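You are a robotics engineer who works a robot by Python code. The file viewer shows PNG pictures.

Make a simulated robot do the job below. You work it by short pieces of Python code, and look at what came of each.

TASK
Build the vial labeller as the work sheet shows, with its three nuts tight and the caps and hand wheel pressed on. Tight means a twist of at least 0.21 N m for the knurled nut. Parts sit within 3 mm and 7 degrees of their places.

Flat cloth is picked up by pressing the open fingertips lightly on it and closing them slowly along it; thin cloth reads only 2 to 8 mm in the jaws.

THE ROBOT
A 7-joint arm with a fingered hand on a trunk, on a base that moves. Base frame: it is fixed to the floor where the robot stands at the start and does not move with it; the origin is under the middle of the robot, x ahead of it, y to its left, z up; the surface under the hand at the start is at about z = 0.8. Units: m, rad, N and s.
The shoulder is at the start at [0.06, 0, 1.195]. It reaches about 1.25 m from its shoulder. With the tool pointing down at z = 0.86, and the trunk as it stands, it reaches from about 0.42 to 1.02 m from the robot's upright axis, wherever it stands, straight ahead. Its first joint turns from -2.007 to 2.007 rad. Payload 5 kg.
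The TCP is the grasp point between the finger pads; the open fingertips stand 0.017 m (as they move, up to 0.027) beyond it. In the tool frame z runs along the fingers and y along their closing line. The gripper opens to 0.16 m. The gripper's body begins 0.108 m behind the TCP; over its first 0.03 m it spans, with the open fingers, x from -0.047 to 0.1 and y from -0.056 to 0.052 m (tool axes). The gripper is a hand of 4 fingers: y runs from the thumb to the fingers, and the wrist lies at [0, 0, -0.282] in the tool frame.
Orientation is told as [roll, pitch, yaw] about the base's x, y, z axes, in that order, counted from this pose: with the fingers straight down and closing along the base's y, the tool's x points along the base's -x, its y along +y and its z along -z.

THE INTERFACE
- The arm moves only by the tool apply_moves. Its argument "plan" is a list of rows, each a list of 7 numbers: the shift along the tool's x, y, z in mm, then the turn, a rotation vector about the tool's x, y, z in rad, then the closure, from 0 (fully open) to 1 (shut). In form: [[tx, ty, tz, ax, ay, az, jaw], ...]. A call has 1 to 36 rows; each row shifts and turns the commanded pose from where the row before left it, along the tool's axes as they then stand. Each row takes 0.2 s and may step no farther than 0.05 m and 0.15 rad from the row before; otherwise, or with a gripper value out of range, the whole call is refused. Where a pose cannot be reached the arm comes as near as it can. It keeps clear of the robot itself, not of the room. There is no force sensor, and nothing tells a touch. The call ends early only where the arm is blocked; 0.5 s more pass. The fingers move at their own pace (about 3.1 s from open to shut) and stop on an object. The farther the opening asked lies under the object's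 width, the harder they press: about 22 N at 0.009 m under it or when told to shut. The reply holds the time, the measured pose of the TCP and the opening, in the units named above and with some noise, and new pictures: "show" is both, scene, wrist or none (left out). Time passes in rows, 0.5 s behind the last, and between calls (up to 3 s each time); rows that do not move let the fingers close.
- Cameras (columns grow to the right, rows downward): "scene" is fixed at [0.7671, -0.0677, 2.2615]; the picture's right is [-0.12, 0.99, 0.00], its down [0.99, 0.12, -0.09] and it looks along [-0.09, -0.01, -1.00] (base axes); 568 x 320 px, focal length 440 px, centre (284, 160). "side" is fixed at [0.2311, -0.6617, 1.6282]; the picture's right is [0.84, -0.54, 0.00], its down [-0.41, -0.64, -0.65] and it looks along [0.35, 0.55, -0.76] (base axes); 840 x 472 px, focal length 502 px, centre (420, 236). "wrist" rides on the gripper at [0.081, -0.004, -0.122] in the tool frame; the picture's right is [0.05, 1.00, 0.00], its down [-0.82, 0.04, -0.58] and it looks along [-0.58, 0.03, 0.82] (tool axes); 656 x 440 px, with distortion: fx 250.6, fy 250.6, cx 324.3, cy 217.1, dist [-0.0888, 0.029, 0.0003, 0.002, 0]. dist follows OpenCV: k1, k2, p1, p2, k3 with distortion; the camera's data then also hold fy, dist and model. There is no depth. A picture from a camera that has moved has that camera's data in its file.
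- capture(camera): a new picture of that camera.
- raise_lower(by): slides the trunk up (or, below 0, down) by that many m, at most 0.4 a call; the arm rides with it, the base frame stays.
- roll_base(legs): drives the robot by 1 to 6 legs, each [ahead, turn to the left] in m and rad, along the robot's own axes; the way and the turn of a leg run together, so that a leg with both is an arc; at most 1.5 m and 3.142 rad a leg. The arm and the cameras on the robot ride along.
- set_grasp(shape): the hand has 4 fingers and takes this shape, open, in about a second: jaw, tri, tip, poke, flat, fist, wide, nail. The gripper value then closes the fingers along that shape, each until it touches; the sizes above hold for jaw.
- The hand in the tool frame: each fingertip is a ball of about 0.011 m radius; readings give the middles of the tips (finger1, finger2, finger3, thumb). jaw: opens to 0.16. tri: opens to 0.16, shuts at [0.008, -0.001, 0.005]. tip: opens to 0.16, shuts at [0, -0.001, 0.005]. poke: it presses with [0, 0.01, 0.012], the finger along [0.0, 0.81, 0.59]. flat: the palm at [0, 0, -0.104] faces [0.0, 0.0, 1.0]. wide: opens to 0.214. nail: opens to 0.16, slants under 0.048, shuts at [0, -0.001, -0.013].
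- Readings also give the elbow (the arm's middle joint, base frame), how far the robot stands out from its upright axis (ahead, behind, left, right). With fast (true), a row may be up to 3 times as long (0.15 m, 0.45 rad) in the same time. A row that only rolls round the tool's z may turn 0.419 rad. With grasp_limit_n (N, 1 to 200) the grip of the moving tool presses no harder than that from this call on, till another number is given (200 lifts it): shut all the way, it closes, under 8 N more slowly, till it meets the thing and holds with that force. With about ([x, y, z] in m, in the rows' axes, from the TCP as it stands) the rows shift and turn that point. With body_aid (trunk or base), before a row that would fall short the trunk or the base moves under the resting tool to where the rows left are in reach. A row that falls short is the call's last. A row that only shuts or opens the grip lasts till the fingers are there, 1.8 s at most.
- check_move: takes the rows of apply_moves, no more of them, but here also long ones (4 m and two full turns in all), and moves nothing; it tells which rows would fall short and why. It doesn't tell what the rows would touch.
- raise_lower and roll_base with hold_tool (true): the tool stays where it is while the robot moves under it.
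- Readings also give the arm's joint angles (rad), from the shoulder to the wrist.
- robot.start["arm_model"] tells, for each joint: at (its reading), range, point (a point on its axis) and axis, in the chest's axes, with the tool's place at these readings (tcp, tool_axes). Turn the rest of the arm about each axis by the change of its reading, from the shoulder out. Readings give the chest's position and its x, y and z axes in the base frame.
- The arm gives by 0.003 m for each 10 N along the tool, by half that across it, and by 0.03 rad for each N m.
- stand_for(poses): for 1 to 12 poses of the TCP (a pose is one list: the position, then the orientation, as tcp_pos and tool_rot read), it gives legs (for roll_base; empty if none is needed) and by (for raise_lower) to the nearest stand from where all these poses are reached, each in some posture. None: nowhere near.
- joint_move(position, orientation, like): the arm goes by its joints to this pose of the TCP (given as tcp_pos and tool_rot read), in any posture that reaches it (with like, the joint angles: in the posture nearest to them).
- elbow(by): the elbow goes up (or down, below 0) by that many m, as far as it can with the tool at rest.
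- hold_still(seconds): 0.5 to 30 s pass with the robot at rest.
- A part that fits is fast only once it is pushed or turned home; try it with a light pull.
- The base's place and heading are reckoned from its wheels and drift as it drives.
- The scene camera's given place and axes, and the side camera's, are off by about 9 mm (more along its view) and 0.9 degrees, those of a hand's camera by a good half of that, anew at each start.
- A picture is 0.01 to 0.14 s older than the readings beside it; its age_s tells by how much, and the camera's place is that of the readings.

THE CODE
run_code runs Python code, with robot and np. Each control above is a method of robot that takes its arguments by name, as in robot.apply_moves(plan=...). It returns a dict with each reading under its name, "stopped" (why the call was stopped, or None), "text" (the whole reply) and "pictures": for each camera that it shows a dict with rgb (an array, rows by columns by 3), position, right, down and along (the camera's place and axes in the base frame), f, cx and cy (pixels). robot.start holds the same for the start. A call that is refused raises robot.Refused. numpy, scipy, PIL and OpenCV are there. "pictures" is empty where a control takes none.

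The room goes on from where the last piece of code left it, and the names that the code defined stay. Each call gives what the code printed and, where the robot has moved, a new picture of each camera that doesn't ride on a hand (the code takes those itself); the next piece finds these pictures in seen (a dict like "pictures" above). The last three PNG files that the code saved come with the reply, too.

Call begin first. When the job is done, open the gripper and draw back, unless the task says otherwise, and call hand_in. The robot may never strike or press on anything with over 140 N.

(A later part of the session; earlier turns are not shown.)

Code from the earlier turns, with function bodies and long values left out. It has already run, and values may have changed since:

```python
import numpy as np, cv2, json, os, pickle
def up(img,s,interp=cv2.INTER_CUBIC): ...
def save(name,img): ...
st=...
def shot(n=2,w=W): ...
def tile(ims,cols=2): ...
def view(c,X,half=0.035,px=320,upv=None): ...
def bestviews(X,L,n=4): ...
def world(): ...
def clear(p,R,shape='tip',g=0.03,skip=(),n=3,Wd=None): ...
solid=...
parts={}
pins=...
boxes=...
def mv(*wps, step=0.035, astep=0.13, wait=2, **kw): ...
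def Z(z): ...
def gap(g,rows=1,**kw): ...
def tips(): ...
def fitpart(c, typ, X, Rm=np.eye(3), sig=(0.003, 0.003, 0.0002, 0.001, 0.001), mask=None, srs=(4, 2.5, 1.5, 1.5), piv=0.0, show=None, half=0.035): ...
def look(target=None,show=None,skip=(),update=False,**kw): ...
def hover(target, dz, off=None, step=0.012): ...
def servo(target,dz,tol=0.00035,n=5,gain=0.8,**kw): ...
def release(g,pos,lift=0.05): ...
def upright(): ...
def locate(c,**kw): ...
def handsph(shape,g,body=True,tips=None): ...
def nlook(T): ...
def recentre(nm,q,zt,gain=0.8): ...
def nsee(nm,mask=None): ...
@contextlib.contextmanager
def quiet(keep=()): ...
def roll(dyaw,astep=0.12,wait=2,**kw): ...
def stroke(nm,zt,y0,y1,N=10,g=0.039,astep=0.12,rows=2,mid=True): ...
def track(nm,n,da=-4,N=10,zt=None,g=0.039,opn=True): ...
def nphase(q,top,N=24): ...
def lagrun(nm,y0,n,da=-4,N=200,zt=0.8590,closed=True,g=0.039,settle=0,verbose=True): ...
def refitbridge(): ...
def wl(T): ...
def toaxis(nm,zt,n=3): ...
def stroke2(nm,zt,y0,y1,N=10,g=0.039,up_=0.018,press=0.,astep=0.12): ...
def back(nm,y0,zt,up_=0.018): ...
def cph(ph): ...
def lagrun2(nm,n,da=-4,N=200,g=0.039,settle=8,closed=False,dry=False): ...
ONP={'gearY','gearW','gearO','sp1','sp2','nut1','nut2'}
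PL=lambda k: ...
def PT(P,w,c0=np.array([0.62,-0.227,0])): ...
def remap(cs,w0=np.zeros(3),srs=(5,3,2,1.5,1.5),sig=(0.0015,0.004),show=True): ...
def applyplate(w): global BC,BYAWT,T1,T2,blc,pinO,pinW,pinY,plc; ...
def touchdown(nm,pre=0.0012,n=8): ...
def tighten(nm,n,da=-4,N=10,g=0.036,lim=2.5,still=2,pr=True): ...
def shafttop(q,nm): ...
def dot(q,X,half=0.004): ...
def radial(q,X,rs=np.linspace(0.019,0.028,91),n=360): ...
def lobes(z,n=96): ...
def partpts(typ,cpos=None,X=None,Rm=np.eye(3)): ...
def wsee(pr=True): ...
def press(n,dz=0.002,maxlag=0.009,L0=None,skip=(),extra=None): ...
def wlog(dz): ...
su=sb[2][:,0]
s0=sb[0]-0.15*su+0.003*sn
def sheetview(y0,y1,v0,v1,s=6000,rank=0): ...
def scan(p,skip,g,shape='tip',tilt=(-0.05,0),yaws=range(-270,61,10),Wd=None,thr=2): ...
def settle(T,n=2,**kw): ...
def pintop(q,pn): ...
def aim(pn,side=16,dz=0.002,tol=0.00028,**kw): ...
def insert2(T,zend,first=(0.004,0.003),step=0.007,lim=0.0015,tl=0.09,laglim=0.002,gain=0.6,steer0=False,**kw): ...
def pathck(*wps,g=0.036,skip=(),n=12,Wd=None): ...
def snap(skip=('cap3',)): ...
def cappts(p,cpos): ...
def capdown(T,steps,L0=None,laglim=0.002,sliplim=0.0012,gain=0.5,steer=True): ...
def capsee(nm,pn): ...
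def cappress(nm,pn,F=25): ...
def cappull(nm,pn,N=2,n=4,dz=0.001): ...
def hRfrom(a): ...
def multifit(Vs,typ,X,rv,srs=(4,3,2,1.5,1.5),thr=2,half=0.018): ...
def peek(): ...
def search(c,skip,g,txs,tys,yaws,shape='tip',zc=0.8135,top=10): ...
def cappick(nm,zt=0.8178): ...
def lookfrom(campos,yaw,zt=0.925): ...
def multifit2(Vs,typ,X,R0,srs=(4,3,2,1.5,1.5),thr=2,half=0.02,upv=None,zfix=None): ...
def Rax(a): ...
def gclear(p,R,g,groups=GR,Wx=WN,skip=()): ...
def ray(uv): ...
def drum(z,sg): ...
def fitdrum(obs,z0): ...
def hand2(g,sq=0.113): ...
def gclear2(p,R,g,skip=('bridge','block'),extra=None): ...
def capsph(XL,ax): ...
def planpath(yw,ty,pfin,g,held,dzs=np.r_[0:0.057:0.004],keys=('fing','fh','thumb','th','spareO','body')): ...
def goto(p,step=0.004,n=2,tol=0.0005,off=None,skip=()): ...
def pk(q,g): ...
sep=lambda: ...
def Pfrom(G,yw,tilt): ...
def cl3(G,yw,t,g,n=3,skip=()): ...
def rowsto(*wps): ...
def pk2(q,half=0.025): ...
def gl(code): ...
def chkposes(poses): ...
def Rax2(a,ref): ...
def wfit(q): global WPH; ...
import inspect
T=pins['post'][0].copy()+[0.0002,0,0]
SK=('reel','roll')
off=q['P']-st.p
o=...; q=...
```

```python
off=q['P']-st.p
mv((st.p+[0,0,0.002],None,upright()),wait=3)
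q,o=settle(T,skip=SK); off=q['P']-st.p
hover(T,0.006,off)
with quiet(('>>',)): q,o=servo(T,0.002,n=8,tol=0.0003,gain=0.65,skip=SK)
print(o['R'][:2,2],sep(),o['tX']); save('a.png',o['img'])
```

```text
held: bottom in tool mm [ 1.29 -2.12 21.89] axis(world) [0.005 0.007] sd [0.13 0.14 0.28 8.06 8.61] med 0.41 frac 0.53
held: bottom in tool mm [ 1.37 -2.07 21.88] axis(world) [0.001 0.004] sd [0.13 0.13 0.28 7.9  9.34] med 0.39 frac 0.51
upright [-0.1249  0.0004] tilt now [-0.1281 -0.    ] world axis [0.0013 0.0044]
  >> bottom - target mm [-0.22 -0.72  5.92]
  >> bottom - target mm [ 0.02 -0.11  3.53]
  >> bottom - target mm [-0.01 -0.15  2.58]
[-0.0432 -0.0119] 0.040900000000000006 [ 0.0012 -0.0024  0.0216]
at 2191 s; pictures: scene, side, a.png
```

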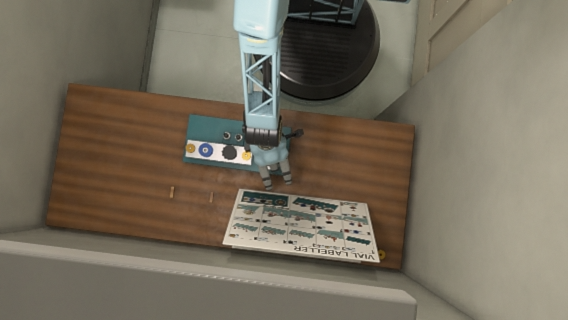

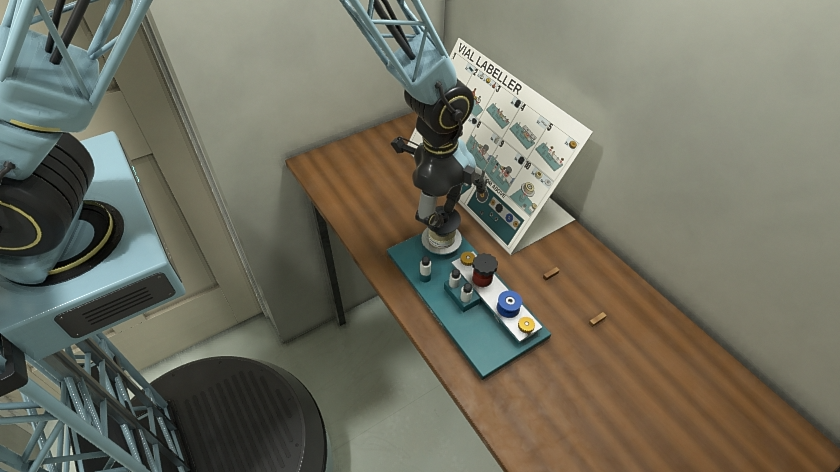

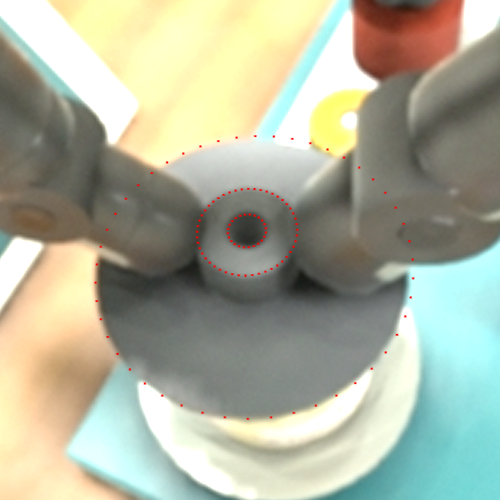

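```python
q,o=settle(T,n=1,skip=SK); off=q['P']-st.p
u=upright(); tl=0.5*(u+np.array([-0.125,0]))
mv((None,None,tl),wait=3)
with quiet(('>>',)): q,o=servo(T,0.002,n=8,tol=0.00035,gain=0.65,skip=SK)
print(o['R'][:2,2],sep(),o['tX'])
if np.linalg.norm(o['err'][:2])<0.0005:
    ok,q,o=insert2(T,0.884,first=(0.0035,0.003,0.004),skip=SK,lim=0.002)
```

```text
held: bottom in tool mm [ 1.18 -2.38 21.7 ] axis(world) [-0.039 -0.013] sd [0.14 0.14 0.29 7.32 8.34] med 0.30 frac 0.47
upright [-0.0825  0.0006] tilt now [-0.1281 -0.    ] world axis [-0.0388 -0.0129]
  >> bottom - target mm [-0.03 -0.33  2.66]
[-0.0239  0.0026] 0.040900000000000006 [ 0.0012 -0.0024  0.0216]
  bottom-target [-0.19 -0.32 -0.39] z 0.8935 axis [-0.016  0.006] slip [ 0.11  0.09 -0.18] lag -0.14 frac 0.48 gap 0.0188
  bottom-target [-0.63 -0.13 -3.19] z 0.8907 axis [-0.005 -0.012] slip [ 0.3  -0.04 -0.39] lag -0.14 frac 0.51 gap 0.0188
  bottom-target [-0.55 -0.14 -6.63] z 0.8873 axis [-0.012 -0.006] slip [ 0.43 -0.09 -0.51] lag 0.31 frac 0.56 gap 0.0184
  bottom-target [-1.13  1.58 -9.69] z 0.8842 axis [-0.012  0.008] slip [ 3.04 -0.53 -0.04] lag 1.28 frac 0.29 gap 0.0161
STOP: slip, tilt or lag
at 2196 s; pictures: scene, side, a.png
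```

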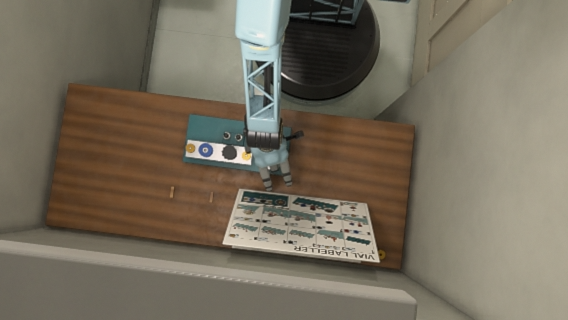

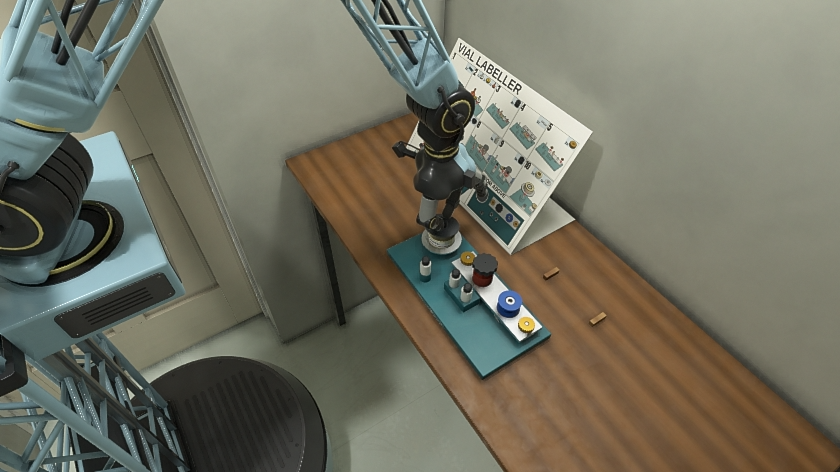

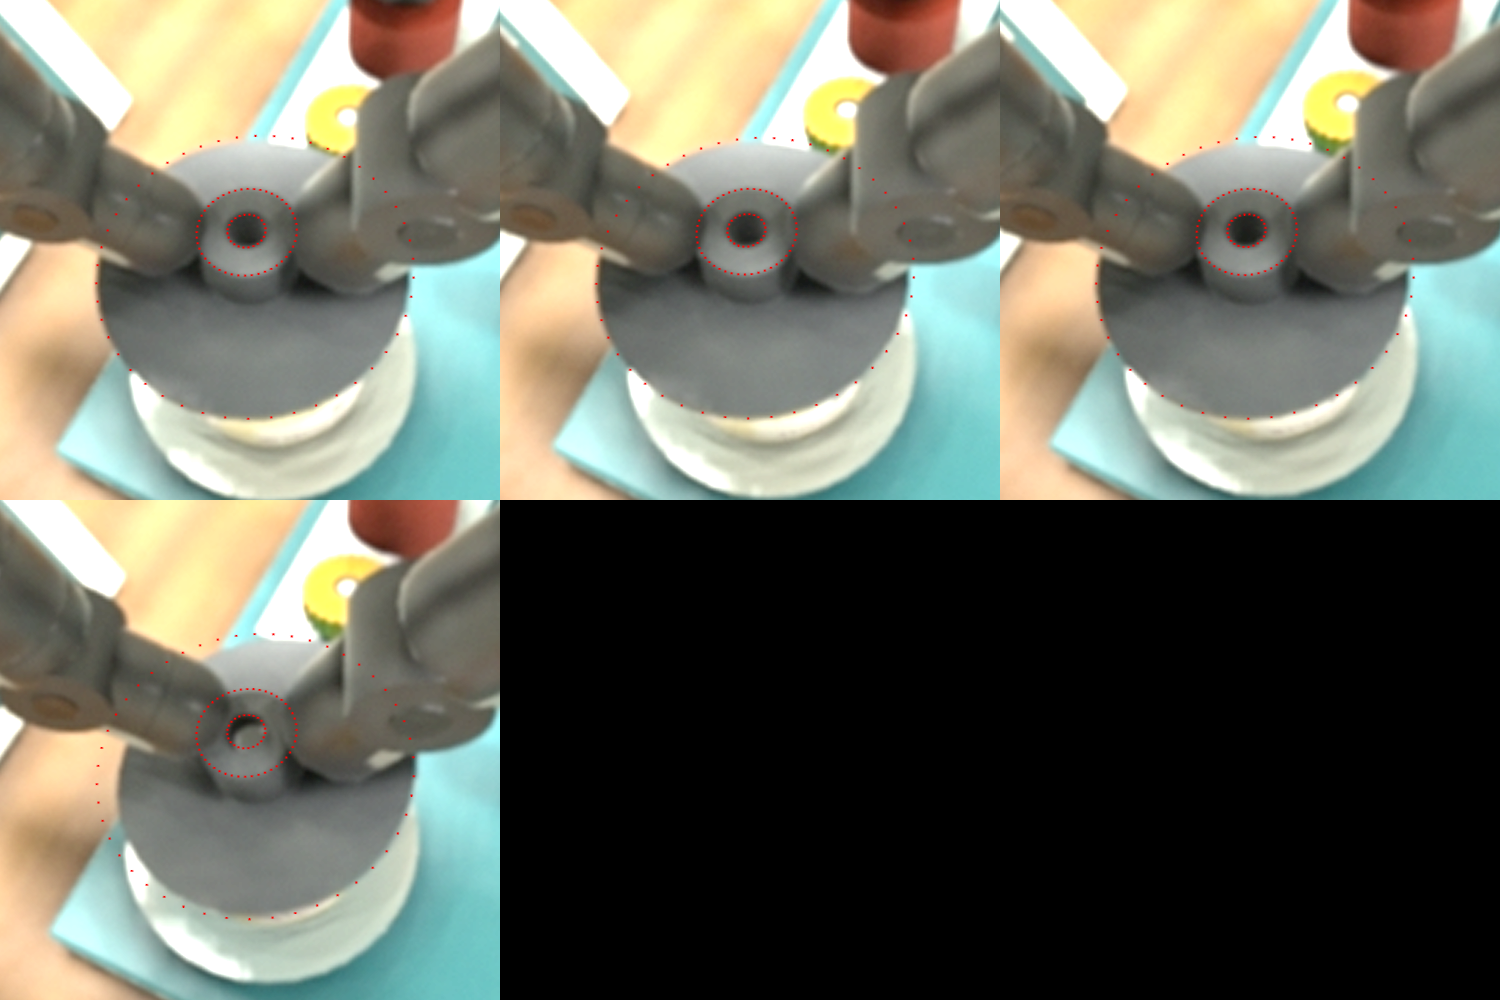

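```python
c=shot(); print(sep(),tips(),st.p)
print(type(c), c.keys() if hasattr(c,'keys') else '')
save('a.png',up(c['rgb'],2) if 'rgb' in c else None)
```

```text
0.032600000000000004 [[30.0, 97.4, 4.1], [0.3, 11.9, 3.7], [-29.8, 95.7, 3.2], [0.7, -20.7, 3.8]] [ 0.6471 -0.1151  0.9036]
<class 'dict'> dict_keys(['position', 'right', 'down', 'along', 'f', 'cx', 'cy', 'fy', 'dist', 'model', 'age_s', 'rgb', 'cmd', 'cam', 'tips', 'meas', 'id', 'P', 'R', 'raw'])
at 2196 s; pictures: a.png
```

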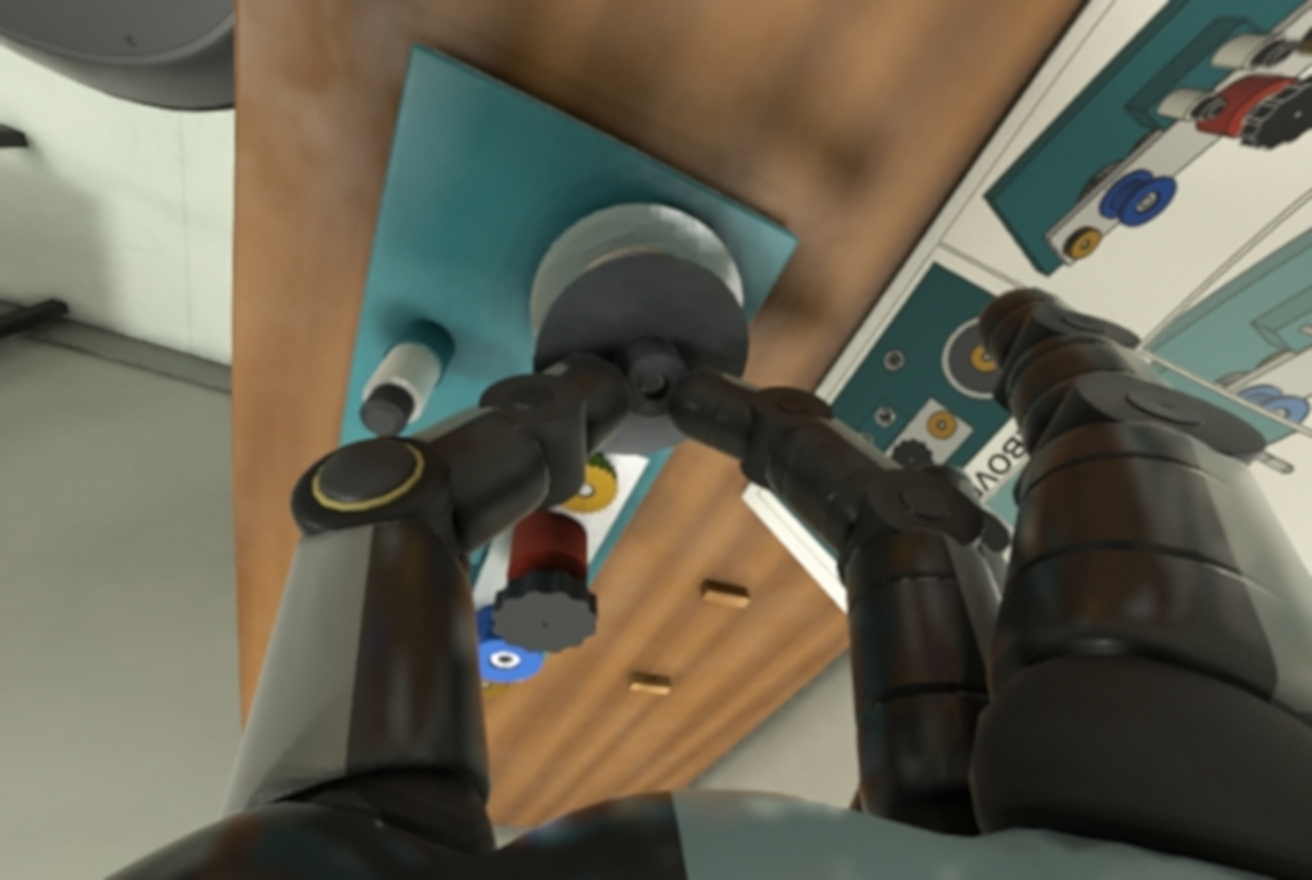

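```python
release(0.034,[T[0],T[1],0.861],lift=0.04); ONP.add('disc')
mv((None,None,(0,0)),wait=3)
c=shot(); save('a.png',up(c['rgb'],2))
```

```text
at 2200 s; pictures: scene, side, a.png
```

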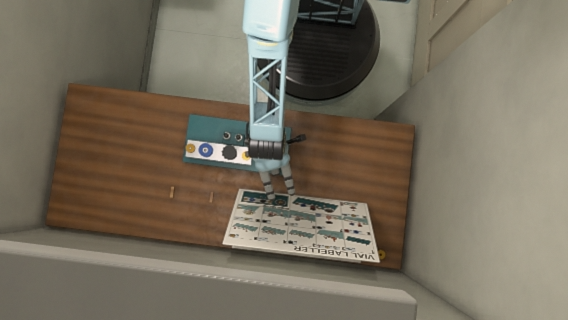

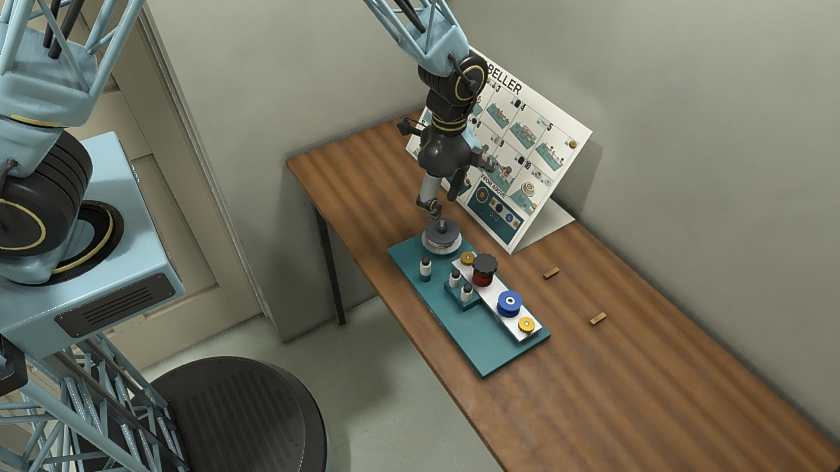

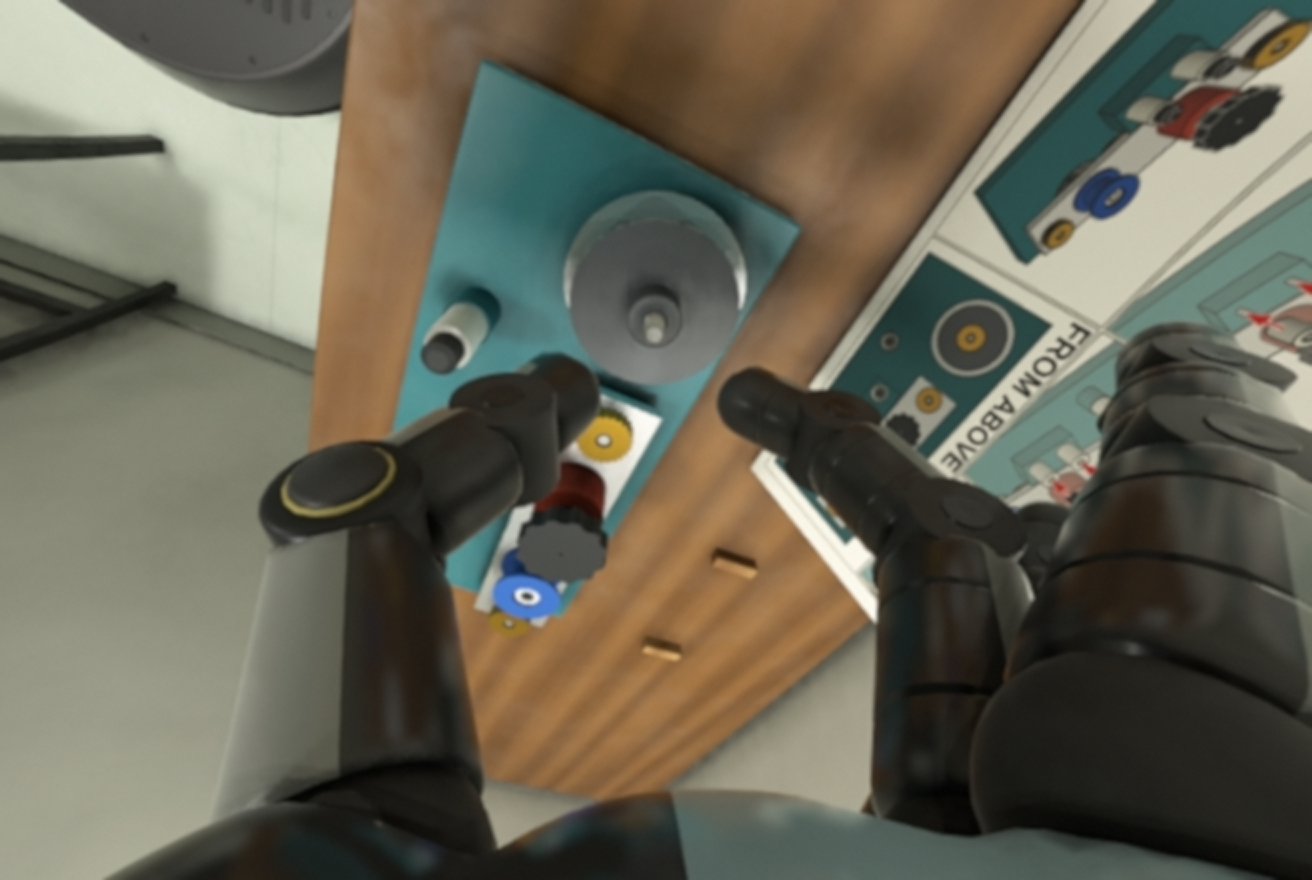

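```python
q=locate(c,skip=('reel','roll','disc'))
o=fitpart(q,'disc',parts['disc'][0],sig=(0.0004,0.0004,0.003,0.01,0.01),half=0.055); print(o['X'],o['R'][:2,2],o['frac'],o['sd'])
save('a.png',o['img'])
import os; print([f for f in os.listdir('.') if f.endswith('.png')])
```

```text
locate: n 226 med px 0.28 true-cmd mm [ 2.12 -0.08  1.24] rot [-2.4  1.5 -1.8] vs blend [1.05 0.29 0.31] sd [0.21 0.22 0.25]
[ 0.6477 -0.1151  0.8645] [-0.004  -0.0015] 0.5 [0.0001 0.0002 0.0006 0.0069 0.0071]
['a.png', 'c.png', 'w.png', 'b.png']
at 2200 s; pictures: a.png
```

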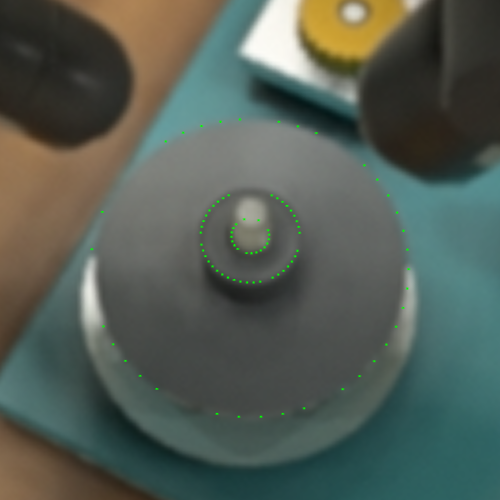

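```python
print(solid['reel'],solid['roll'],solid['nut'])
for z0 in (0.859,0.861,0.863,0.865):
    o=fitpart(q,'disc',[0.6476,-0.115,z0],sig=(0.0004,0.0004,0.003,0.01,0.01),half=0.055,srs=(2.5,1.5,1.5)); print(z0,o['X'],o['R'][:2,2],o['frac'])
print(s0,su)
try:
    im=sheetview(-0.212,0.214,0.0,0.33,s=3000); save('b.png',im)
except Exception as e: print(e)
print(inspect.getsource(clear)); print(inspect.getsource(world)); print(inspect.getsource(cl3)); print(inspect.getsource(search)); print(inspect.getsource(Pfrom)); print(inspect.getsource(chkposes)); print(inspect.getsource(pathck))
```

```text
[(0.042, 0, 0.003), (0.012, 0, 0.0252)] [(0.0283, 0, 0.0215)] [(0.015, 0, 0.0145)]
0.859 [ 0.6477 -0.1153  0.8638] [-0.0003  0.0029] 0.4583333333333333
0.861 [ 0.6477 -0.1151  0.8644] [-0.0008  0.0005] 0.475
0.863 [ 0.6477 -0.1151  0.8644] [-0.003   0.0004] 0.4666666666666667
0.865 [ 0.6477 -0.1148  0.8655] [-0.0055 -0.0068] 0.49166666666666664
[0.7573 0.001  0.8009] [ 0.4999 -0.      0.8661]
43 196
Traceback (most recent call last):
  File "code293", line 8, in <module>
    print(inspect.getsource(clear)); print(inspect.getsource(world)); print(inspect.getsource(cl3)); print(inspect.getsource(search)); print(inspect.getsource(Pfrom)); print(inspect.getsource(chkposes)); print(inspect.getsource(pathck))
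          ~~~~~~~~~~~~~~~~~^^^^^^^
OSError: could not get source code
at 2200 s; pictures: b.png
```

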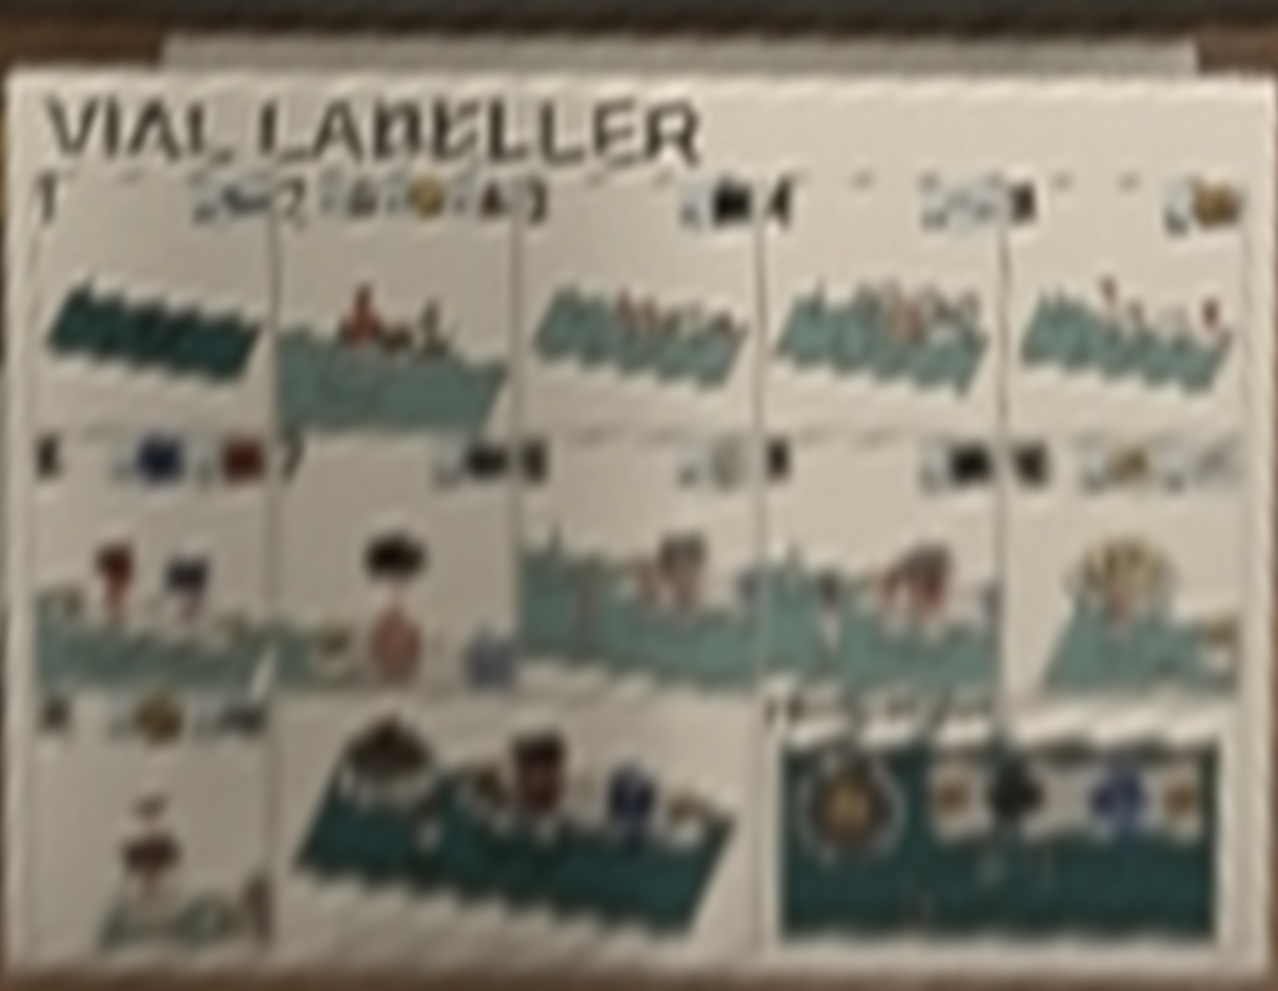

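```python
im=sheetview(0.12,0.21,0.005,0.105,s=7000); save('a.png',im)
im=sheetview(0.03,0.125,0.03,0.105,s=9000); save('b.png',im)
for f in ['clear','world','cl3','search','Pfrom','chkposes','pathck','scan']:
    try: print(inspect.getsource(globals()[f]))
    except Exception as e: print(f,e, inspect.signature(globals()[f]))
```

```text
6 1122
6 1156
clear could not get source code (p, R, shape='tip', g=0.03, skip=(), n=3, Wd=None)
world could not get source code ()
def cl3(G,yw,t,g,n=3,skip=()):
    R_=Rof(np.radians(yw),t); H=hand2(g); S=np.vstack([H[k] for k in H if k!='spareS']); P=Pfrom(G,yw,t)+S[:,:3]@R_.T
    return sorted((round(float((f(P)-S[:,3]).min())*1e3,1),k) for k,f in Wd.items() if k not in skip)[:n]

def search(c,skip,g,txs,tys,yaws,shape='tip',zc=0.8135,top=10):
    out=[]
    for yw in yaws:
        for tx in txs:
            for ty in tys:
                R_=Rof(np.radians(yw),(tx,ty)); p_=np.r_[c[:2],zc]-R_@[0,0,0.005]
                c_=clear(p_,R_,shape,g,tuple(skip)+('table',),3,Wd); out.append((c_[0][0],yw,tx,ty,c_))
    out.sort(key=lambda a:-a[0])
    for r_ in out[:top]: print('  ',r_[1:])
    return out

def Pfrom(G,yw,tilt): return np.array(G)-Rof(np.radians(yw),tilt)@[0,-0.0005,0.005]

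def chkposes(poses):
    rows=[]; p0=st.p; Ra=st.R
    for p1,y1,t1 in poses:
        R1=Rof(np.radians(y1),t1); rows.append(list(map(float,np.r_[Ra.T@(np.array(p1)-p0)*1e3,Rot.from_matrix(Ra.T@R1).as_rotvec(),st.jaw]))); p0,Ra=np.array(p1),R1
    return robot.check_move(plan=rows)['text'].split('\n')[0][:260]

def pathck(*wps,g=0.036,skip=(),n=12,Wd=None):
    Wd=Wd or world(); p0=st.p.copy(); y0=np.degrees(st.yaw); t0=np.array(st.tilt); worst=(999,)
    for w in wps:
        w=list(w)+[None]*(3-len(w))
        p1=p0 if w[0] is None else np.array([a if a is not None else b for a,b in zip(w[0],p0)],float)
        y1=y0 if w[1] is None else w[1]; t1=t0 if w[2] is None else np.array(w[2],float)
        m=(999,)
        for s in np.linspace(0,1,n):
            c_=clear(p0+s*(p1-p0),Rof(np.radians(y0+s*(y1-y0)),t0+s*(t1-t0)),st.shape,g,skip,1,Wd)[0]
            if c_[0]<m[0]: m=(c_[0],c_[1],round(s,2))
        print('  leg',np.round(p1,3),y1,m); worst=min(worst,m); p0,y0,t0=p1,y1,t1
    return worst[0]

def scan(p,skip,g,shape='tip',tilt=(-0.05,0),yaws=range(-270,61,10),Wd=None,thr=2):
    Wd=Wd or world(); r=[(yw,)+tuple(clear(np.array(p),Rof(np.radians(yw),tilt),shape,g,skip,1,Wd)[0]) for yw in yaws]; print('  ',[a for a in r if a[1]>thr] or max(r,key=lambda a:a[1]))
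at 2200 s; pictures: a.png, b.png
```

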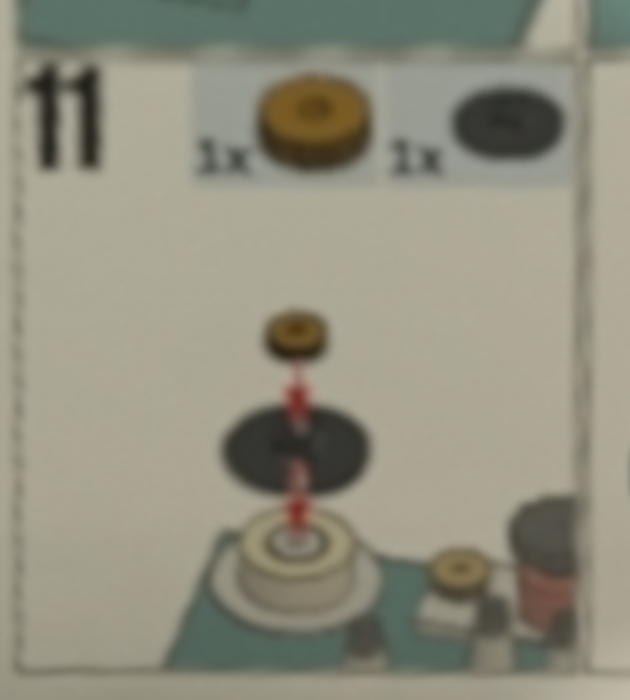

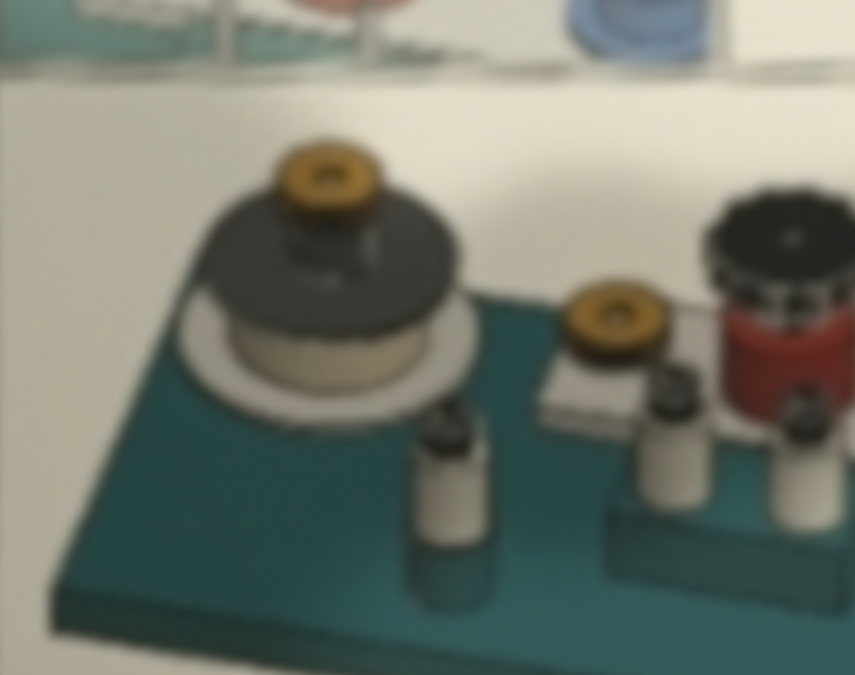

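```python
Wd=world()
print(pathck(([0.62,-0.03,0.945],-90),([0.61,0.0,0.86],-90),g=0.06))
gap(0.06,2)
mv(([0.62,-0.03,0.945],-90,(0,0)),wait=3); ims=[]
for p_ in ([0.62,-0.03,0.945],[0.625,-0.02,0.90],[0.61,0.0,0.86]):
    mv((p_,),wait=3); c=shot(); q=locate(c,skip=('disc',))
    o=fitpart(q,'disc',[0.6476,-0.115,0.8625],sig=(0.0005,0.0005,0.003,0.01,0.01),half=0.06); print(o['X'],o['R'][:2,2],o['frac'],o['sd'])
    o2=fitpart(q,'reel',parts['reel'][0],sig=(0.0005,0.0005,0.003,0.01,0.01),half=0.06); print('reel',o2['X'],o2['frac'])
    ims.append(o['img'])
save('a.png',tile(ims,3))
```

```text
leg [ 0.62  -0.03   0.945] -90 (45.3, 'post', np.float64(0.0))
  leg [0.61 0.   0.86] -90 (39.0, 'plate', np.float64(1.0))
39.0
locate: n 160 med px 0.16 true-cmd mm [ 2.19 -0.22  2.06] rot [-1.8 -2.9  3.6] vs blend [ 0.53 -0.22  0.3 ] sd [0.34 0.3  0.39]
[ 0.6477 -0.1149  0.8637] [-0.0011  0.0046] 0.5333333333333333 [0.0002 0.0004 0.0005 0.0065 0.0067]
reel [ 0.6478 -0.1148  0.836 ] 0.275
locate: n 124 med px 0.26 true-cmd mm [1.81 0.11 1.19] rot [0.8 2.2 3.6] vs blend [ 0.33 -0.58 -0.2 ] sd [0.31 0.28 0.37]
[ 0.6477 -0.1151  0.8628] [0.0033 0.0015] 0.5916666666666667 [0.0001 0.0004 0.0004 0.0052 0.0058]
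reel [ 0.6479 -0.115   0.8358] 0.325
locate: n 103 med px 0.20 true-cmd mm [ 1.62 -1.09  1.65] rot [-0.6  0.4  5. ] vs blend [ 1.34 -0.74  0.13] sd [0.32 0.27 0.35]
[ 0.6477 -0.115   0.863 ] [0.0038 0.0072] 0.5775862068965517 [0.0002 0.0004 0.0002 0.0043 0.0045]
reel [ 0.6477 -0.115   0.8363] 0.3826086956521739
at 2206 s; pictures: scene, side, a.png
```

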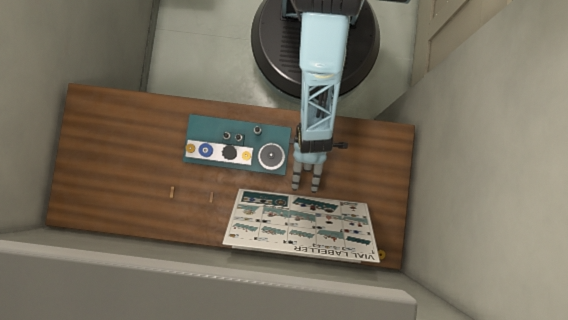

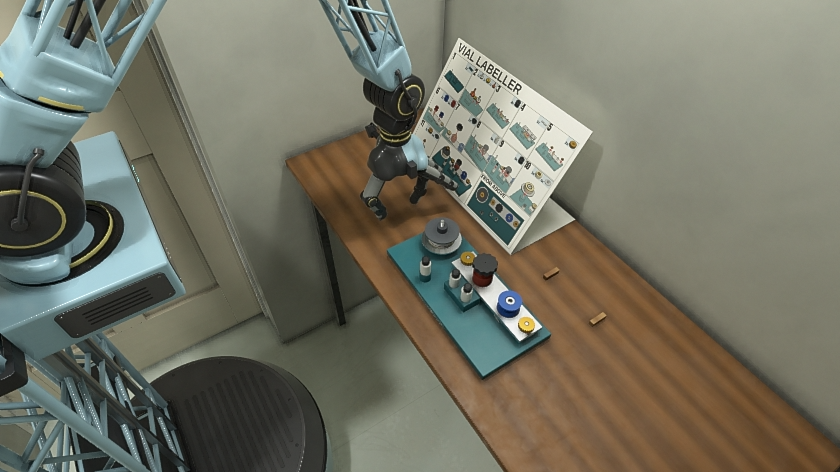

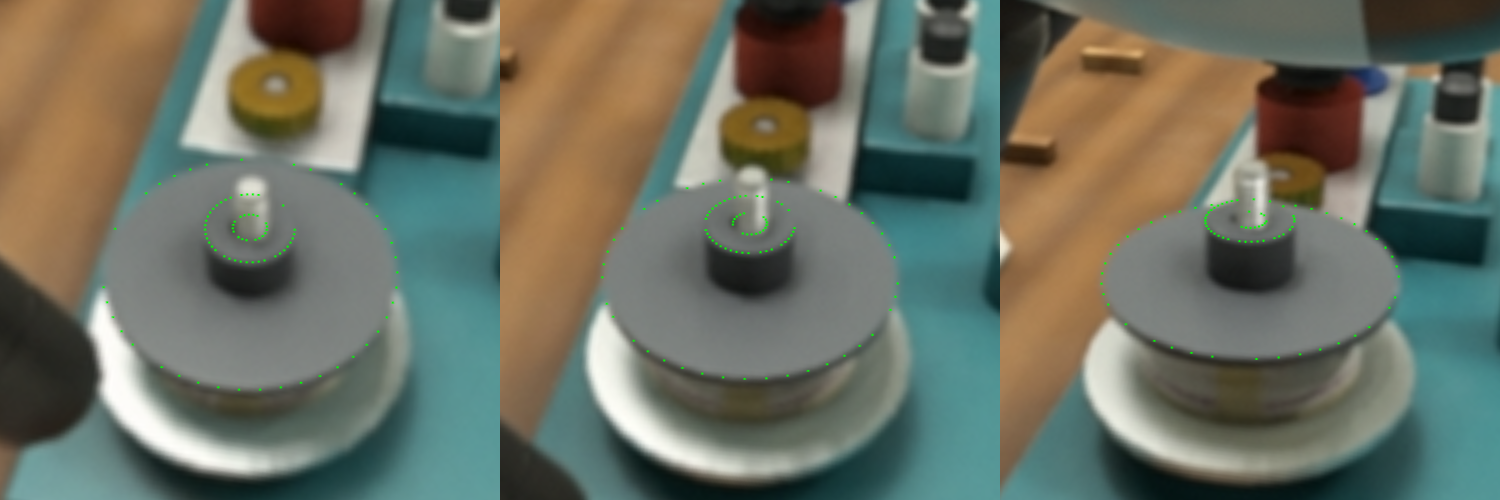

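```python
parts['disc']=(np.array([0.6476,-0.115,0.863]),'disc')
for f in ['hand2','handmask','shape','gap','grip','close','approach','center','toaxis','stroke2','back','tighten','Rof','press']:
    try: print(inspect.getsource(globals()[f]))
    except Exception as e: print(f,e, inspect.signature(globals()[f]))
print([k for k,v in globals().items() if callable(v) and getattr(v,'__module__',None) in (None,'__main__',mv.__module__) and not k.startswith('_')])
print(list(Wd.keys()))
```

```text
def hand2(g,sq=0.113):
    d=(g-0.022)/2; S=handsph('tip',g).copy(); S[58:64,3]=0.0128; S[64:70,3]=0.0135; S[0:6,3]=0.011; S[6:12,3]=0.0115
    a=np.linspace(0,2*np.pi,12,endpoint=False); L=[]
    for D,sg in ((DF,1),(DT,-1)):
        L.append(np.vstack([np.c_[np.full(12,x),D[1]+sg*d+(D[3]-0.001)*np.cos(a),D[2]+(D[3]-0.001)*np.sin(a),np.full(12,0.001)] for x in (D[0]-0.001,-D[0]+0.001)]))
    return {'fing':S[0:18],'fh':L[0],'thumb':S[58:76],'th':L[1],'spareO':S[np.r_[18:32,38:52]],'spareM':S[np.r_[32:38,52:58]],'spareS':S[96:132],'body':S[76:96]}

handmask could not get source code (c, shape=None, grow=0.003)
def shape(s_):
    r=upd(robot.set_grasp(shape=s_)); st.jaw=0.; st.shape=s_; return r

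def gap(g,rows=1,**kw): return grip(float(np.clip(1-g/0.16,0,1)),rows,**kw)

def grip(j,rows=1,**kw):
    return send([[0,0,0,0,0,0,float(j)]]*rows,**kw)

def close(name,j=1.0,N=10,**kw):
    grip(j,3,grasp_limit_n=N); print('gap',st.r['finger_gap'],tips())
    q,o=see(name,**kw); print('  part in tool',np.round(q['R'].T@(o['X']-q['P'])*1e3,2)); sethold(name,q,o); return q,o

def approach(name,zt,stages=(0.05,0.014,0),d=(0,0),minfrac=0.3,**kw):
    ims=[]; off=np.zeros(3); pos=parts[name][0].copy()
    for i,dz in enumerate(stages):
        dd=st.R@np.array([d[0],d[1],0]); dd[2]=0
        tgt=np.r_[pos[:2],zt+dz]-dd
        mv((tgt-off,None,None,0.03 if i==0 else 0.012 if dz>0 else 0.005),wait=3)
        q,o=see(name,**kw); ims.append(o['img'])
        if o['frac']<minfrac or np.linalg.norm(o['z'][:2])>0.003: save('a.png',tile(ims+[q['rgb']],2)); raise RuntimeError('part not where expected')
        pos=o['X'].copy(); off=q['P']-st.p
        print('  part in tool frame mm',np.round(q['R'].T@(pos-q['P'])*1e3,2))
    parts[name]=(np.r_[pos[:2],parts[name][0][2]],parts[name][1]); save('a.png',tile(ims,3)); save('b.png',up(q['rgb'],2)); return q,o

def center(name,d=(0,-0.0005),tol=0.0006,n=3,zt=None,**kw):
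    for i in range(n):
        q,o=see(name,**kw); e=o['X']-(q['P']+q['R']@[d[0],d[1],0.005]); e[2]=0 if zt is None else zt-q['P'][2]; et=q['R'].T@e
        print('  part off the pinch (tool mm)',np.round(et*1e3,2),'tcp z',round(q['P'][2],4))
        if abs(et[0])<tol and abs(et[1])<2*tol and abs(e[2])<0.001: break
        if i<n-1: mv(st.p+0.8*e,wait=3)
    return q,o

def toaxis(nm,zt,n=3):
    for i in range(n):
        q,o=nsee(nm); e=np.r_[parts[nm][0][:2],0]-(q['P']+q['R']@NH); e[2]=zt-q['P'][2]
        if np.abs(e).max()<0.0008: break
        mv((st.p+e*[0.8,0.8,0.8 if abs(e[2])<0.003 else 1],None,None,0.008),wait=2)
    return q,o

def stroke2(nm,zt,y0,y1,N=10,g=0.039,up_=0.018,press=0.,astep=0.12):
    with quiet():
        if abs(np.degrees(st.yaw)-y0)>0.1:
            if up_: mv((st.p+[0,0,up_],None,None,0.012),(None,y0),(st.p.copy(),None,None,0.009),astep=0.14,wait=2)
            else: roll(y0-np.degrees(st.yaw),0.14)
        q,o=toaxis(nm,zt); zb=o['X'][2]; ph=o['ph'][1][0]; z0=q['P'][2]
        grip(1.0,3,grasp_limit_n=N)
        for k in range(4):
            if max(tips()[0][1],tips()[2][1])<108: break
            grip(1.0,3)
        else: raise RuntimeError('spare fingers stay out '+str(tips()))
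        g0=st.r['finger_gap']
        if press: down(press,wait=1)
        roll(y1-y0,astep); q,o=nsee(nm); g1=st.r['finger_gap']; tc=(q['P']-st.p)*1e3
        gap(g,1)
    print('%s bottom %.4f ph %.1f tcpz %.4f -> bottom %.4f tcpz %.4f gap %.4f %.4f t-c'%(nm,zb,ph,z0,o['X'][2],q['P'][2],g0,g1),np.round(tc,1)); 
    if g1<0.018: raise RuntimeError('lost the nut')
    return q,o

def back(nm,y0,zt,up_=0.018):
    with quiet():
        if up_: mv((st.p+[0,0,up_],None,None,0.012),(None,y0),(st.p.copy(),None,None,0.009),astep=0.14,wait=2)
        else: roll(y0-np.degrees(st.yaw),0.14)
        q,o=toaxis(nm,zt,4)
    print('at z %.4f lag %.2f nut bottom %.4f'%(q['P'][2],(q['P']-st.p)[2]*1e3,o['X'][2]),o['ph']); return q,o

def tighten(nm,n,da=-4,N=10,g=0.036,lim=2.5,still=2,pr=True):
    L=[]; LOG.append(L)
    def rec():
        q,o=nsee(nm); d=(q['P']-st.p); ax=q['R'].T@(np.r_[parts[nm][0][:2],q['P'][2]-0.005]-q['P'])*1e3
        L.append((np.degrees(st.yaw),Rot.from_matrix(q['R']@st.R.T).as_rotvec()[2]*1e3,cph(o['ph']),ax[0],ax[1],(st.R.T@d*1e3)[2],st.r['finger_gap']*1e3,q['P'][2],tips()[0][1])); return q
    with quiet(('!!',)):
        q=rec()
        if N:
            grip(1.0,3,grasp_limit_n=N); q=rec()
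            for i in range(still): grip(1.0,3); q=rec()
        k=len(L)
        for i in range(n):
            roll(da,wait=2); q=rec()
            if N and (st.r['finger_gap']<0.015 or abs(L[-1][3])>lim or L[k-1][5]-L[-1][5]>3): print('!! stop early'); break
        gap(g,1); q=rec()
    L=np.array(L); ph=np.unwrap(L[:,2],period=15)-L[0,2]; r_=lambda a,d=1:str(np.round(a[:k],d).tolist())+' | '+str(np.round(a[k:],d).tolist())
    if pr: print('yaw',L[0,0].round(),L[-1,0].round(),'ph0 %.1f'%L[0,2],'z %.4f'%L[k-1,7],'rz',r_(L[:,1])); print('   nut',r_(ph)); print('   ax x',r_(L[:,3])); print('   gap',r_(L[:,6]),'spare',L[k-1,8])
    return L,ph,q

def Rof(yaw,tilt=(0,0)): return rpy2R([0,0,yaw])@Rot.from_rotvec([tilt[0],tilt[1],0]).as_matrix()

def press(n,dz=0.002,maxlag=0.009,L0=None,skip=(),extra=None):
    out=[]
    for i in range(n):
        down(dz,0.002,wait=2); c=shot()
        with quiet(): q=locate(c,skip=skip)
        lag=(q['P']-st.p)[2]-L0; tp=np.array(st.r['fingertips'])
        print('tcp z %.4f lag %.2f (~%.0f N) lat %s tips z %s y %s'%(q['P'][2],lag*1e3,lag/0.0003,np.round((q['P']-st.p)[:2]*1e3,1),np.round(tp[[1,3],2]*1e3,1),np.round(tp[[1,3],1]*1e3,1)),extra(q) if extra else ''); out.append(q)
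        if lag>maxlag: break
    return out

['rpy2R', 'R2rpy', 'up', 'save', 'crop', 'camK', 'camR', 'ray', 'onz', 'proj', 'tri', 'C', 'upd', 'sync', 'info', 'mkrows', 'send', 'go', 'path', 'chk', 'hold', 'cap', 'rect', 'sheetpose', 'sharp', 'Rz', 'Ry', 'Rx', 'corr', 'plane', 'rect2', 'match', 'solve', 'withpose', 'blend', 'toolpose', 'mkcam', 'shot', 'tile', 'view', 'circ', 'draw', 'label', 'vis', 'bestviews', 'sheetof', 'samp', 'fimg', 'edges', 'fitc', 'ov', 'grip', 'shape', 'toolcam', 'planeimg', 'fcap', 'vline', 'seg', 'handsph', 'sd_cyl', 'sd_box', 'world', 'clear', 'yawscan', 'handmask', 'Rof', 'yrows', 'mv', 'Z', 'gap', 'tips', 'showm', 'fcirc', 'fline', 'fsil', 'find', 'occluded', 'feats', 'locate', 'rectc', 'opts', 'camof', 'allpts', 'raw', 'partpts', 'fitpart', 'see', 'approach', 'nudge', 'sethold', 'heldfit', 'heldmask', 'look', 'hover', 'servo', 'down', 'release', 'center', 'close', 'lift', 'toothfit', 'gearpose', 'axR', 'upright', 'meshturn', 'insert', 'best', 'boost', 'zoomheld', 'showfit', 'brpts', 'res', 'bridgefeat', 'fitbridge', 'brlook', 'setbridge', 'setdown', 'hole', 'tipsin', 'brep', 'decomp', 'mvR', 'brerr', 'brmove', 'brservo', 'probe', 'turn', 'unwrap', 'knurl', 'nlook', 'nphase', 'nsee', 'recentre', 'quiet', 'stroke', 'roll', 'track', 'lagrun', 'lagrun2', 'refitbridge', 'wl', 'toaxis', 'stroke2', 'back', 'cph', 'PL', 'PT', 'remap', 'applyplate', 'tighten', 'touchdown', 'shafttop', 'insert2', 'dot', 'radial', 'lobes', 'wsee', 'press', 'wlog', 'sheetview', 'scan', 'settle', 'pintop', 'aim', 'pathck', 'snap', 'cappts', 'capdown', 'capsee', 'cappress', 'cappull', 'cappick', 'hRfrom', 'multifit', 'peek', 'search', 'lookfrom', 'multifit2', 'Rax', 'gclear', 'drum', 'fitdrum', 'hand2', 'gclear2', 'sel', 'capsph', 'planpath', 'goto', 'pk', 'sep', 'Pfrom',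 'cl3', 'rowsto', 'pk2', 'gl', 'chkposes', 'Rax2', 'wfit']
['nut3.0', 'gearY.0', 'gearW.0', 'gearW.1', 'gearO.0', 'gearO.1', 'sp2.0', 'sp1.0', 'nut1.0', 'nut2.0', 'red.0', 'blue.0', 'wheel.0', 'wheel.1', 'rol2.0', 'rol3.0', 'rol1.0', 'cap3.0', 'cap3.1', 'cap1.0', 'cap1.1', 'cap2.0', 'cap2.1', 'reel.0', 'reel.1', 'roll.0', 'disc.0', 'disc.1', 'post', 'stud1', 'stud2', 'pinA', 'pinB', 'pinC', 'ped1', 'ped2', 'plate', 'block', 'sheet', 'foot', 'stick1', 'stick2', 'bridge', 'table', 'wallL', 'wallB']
at 2206 s; pictures: none, as the robot has not moved
```

```python
for s_ in ('tip','jaw','poke','tri','nail'):
    try:
        S=handsph(s_,0.04); print(s_,S.shape)
    except Exception as e: print(s_,'ERR',e)
S=handsph('tip',0.04); print(np.round(S[76:96]*1e3,0)); print(np.round(S[0:18:3]*1e3)); print(np.round(S[18:38:3]*1e3)); print(np.round(S[58:76:3]*1e3))
print(boxes)
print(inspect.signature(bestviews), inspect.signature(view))
for k in ('sheet','foot','wallL','wallB'):
    print(k,[round(float(Wd[k](np.array([p_]))[0]),4) for p_ in ([0.922,0.2725,0.81],[0.85,0.2725,0.95],[0.9,0.2725,1.06],[0.9,0.2,1.2])])
print(st.r['joint angles'],st.r['elbow'],st.r['robot x, y, heading'],st.r['trunk travel left (down, up)'],st.r['stands out'])
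```

```text
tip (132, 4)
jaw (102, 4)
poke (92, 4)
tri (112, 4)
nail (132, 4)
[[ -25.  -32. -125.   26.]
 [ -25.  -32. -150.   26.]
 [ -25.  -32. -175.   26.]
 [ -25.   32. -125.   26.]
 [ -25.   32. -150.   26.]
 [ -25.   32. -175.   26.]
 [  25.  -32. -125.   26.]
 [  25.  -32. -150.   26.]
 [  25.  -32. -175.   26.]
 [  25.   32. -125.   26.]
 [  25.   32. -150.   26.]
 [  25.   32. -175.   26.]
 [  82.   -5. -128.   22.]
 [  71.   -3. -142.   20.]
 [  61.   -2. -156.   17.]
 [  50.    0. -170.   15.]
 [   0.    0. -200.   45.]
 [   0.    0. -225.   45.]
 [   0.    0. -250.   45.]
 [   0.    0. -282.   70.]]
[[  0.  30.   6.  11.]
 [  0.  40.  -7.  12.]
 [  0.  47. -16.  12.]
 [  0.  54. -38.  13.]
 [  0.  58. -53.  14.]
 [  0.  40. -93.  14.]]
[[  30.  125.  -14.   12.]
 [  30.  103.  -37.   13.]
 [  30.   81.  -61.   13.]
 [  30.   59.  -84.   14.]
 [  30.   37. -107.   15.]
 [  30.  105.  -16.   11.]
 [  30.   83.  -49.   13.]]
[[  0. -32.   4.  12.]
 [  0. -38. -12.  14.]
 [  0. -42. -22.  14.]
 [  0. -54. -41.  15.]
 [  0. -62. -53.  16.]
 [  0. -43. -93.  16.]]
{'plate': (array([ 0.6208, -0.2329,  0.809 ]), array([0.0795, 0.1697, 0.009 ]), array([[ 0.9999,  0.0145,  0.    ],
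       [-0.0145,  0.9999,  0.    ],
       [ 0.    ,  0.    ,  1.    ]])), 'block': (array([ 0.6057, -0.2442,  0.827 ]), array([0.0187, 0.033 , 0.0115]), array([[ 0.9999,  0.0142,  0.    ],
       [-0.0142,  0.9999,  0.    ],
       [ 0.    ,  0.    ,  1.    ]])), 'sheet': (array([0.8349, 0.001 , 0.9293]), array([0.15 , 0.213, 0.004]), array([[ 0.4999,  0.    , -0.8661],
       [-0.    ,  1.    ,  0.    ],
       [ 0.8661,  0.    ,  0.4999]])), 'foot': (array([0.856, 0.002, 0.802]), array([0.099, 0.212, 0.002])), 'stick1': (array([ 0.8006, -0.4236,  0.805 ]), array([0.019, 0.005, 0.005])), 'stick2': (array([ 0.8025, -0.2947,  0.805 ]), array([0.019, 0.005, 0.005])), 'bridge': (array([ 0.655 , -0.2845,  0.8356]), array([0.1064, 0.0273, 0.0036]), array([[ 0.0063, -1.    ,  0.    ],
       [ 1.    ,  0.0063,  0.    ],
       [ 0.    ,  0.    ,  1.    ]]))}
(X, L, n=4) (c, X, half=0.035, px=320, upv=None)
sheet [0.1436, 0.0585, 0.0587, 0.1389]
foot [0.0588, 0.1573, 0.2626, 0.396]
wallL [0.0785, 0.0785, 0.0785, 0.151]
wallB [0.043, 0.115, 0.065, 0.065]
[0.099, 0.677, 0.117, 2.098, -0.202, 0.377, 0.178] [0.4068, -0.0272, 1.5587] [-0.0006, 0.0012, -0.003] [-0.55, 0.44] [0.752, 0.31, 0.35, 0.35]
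at 2206 s; pictures: none, as the robot has not moved
```

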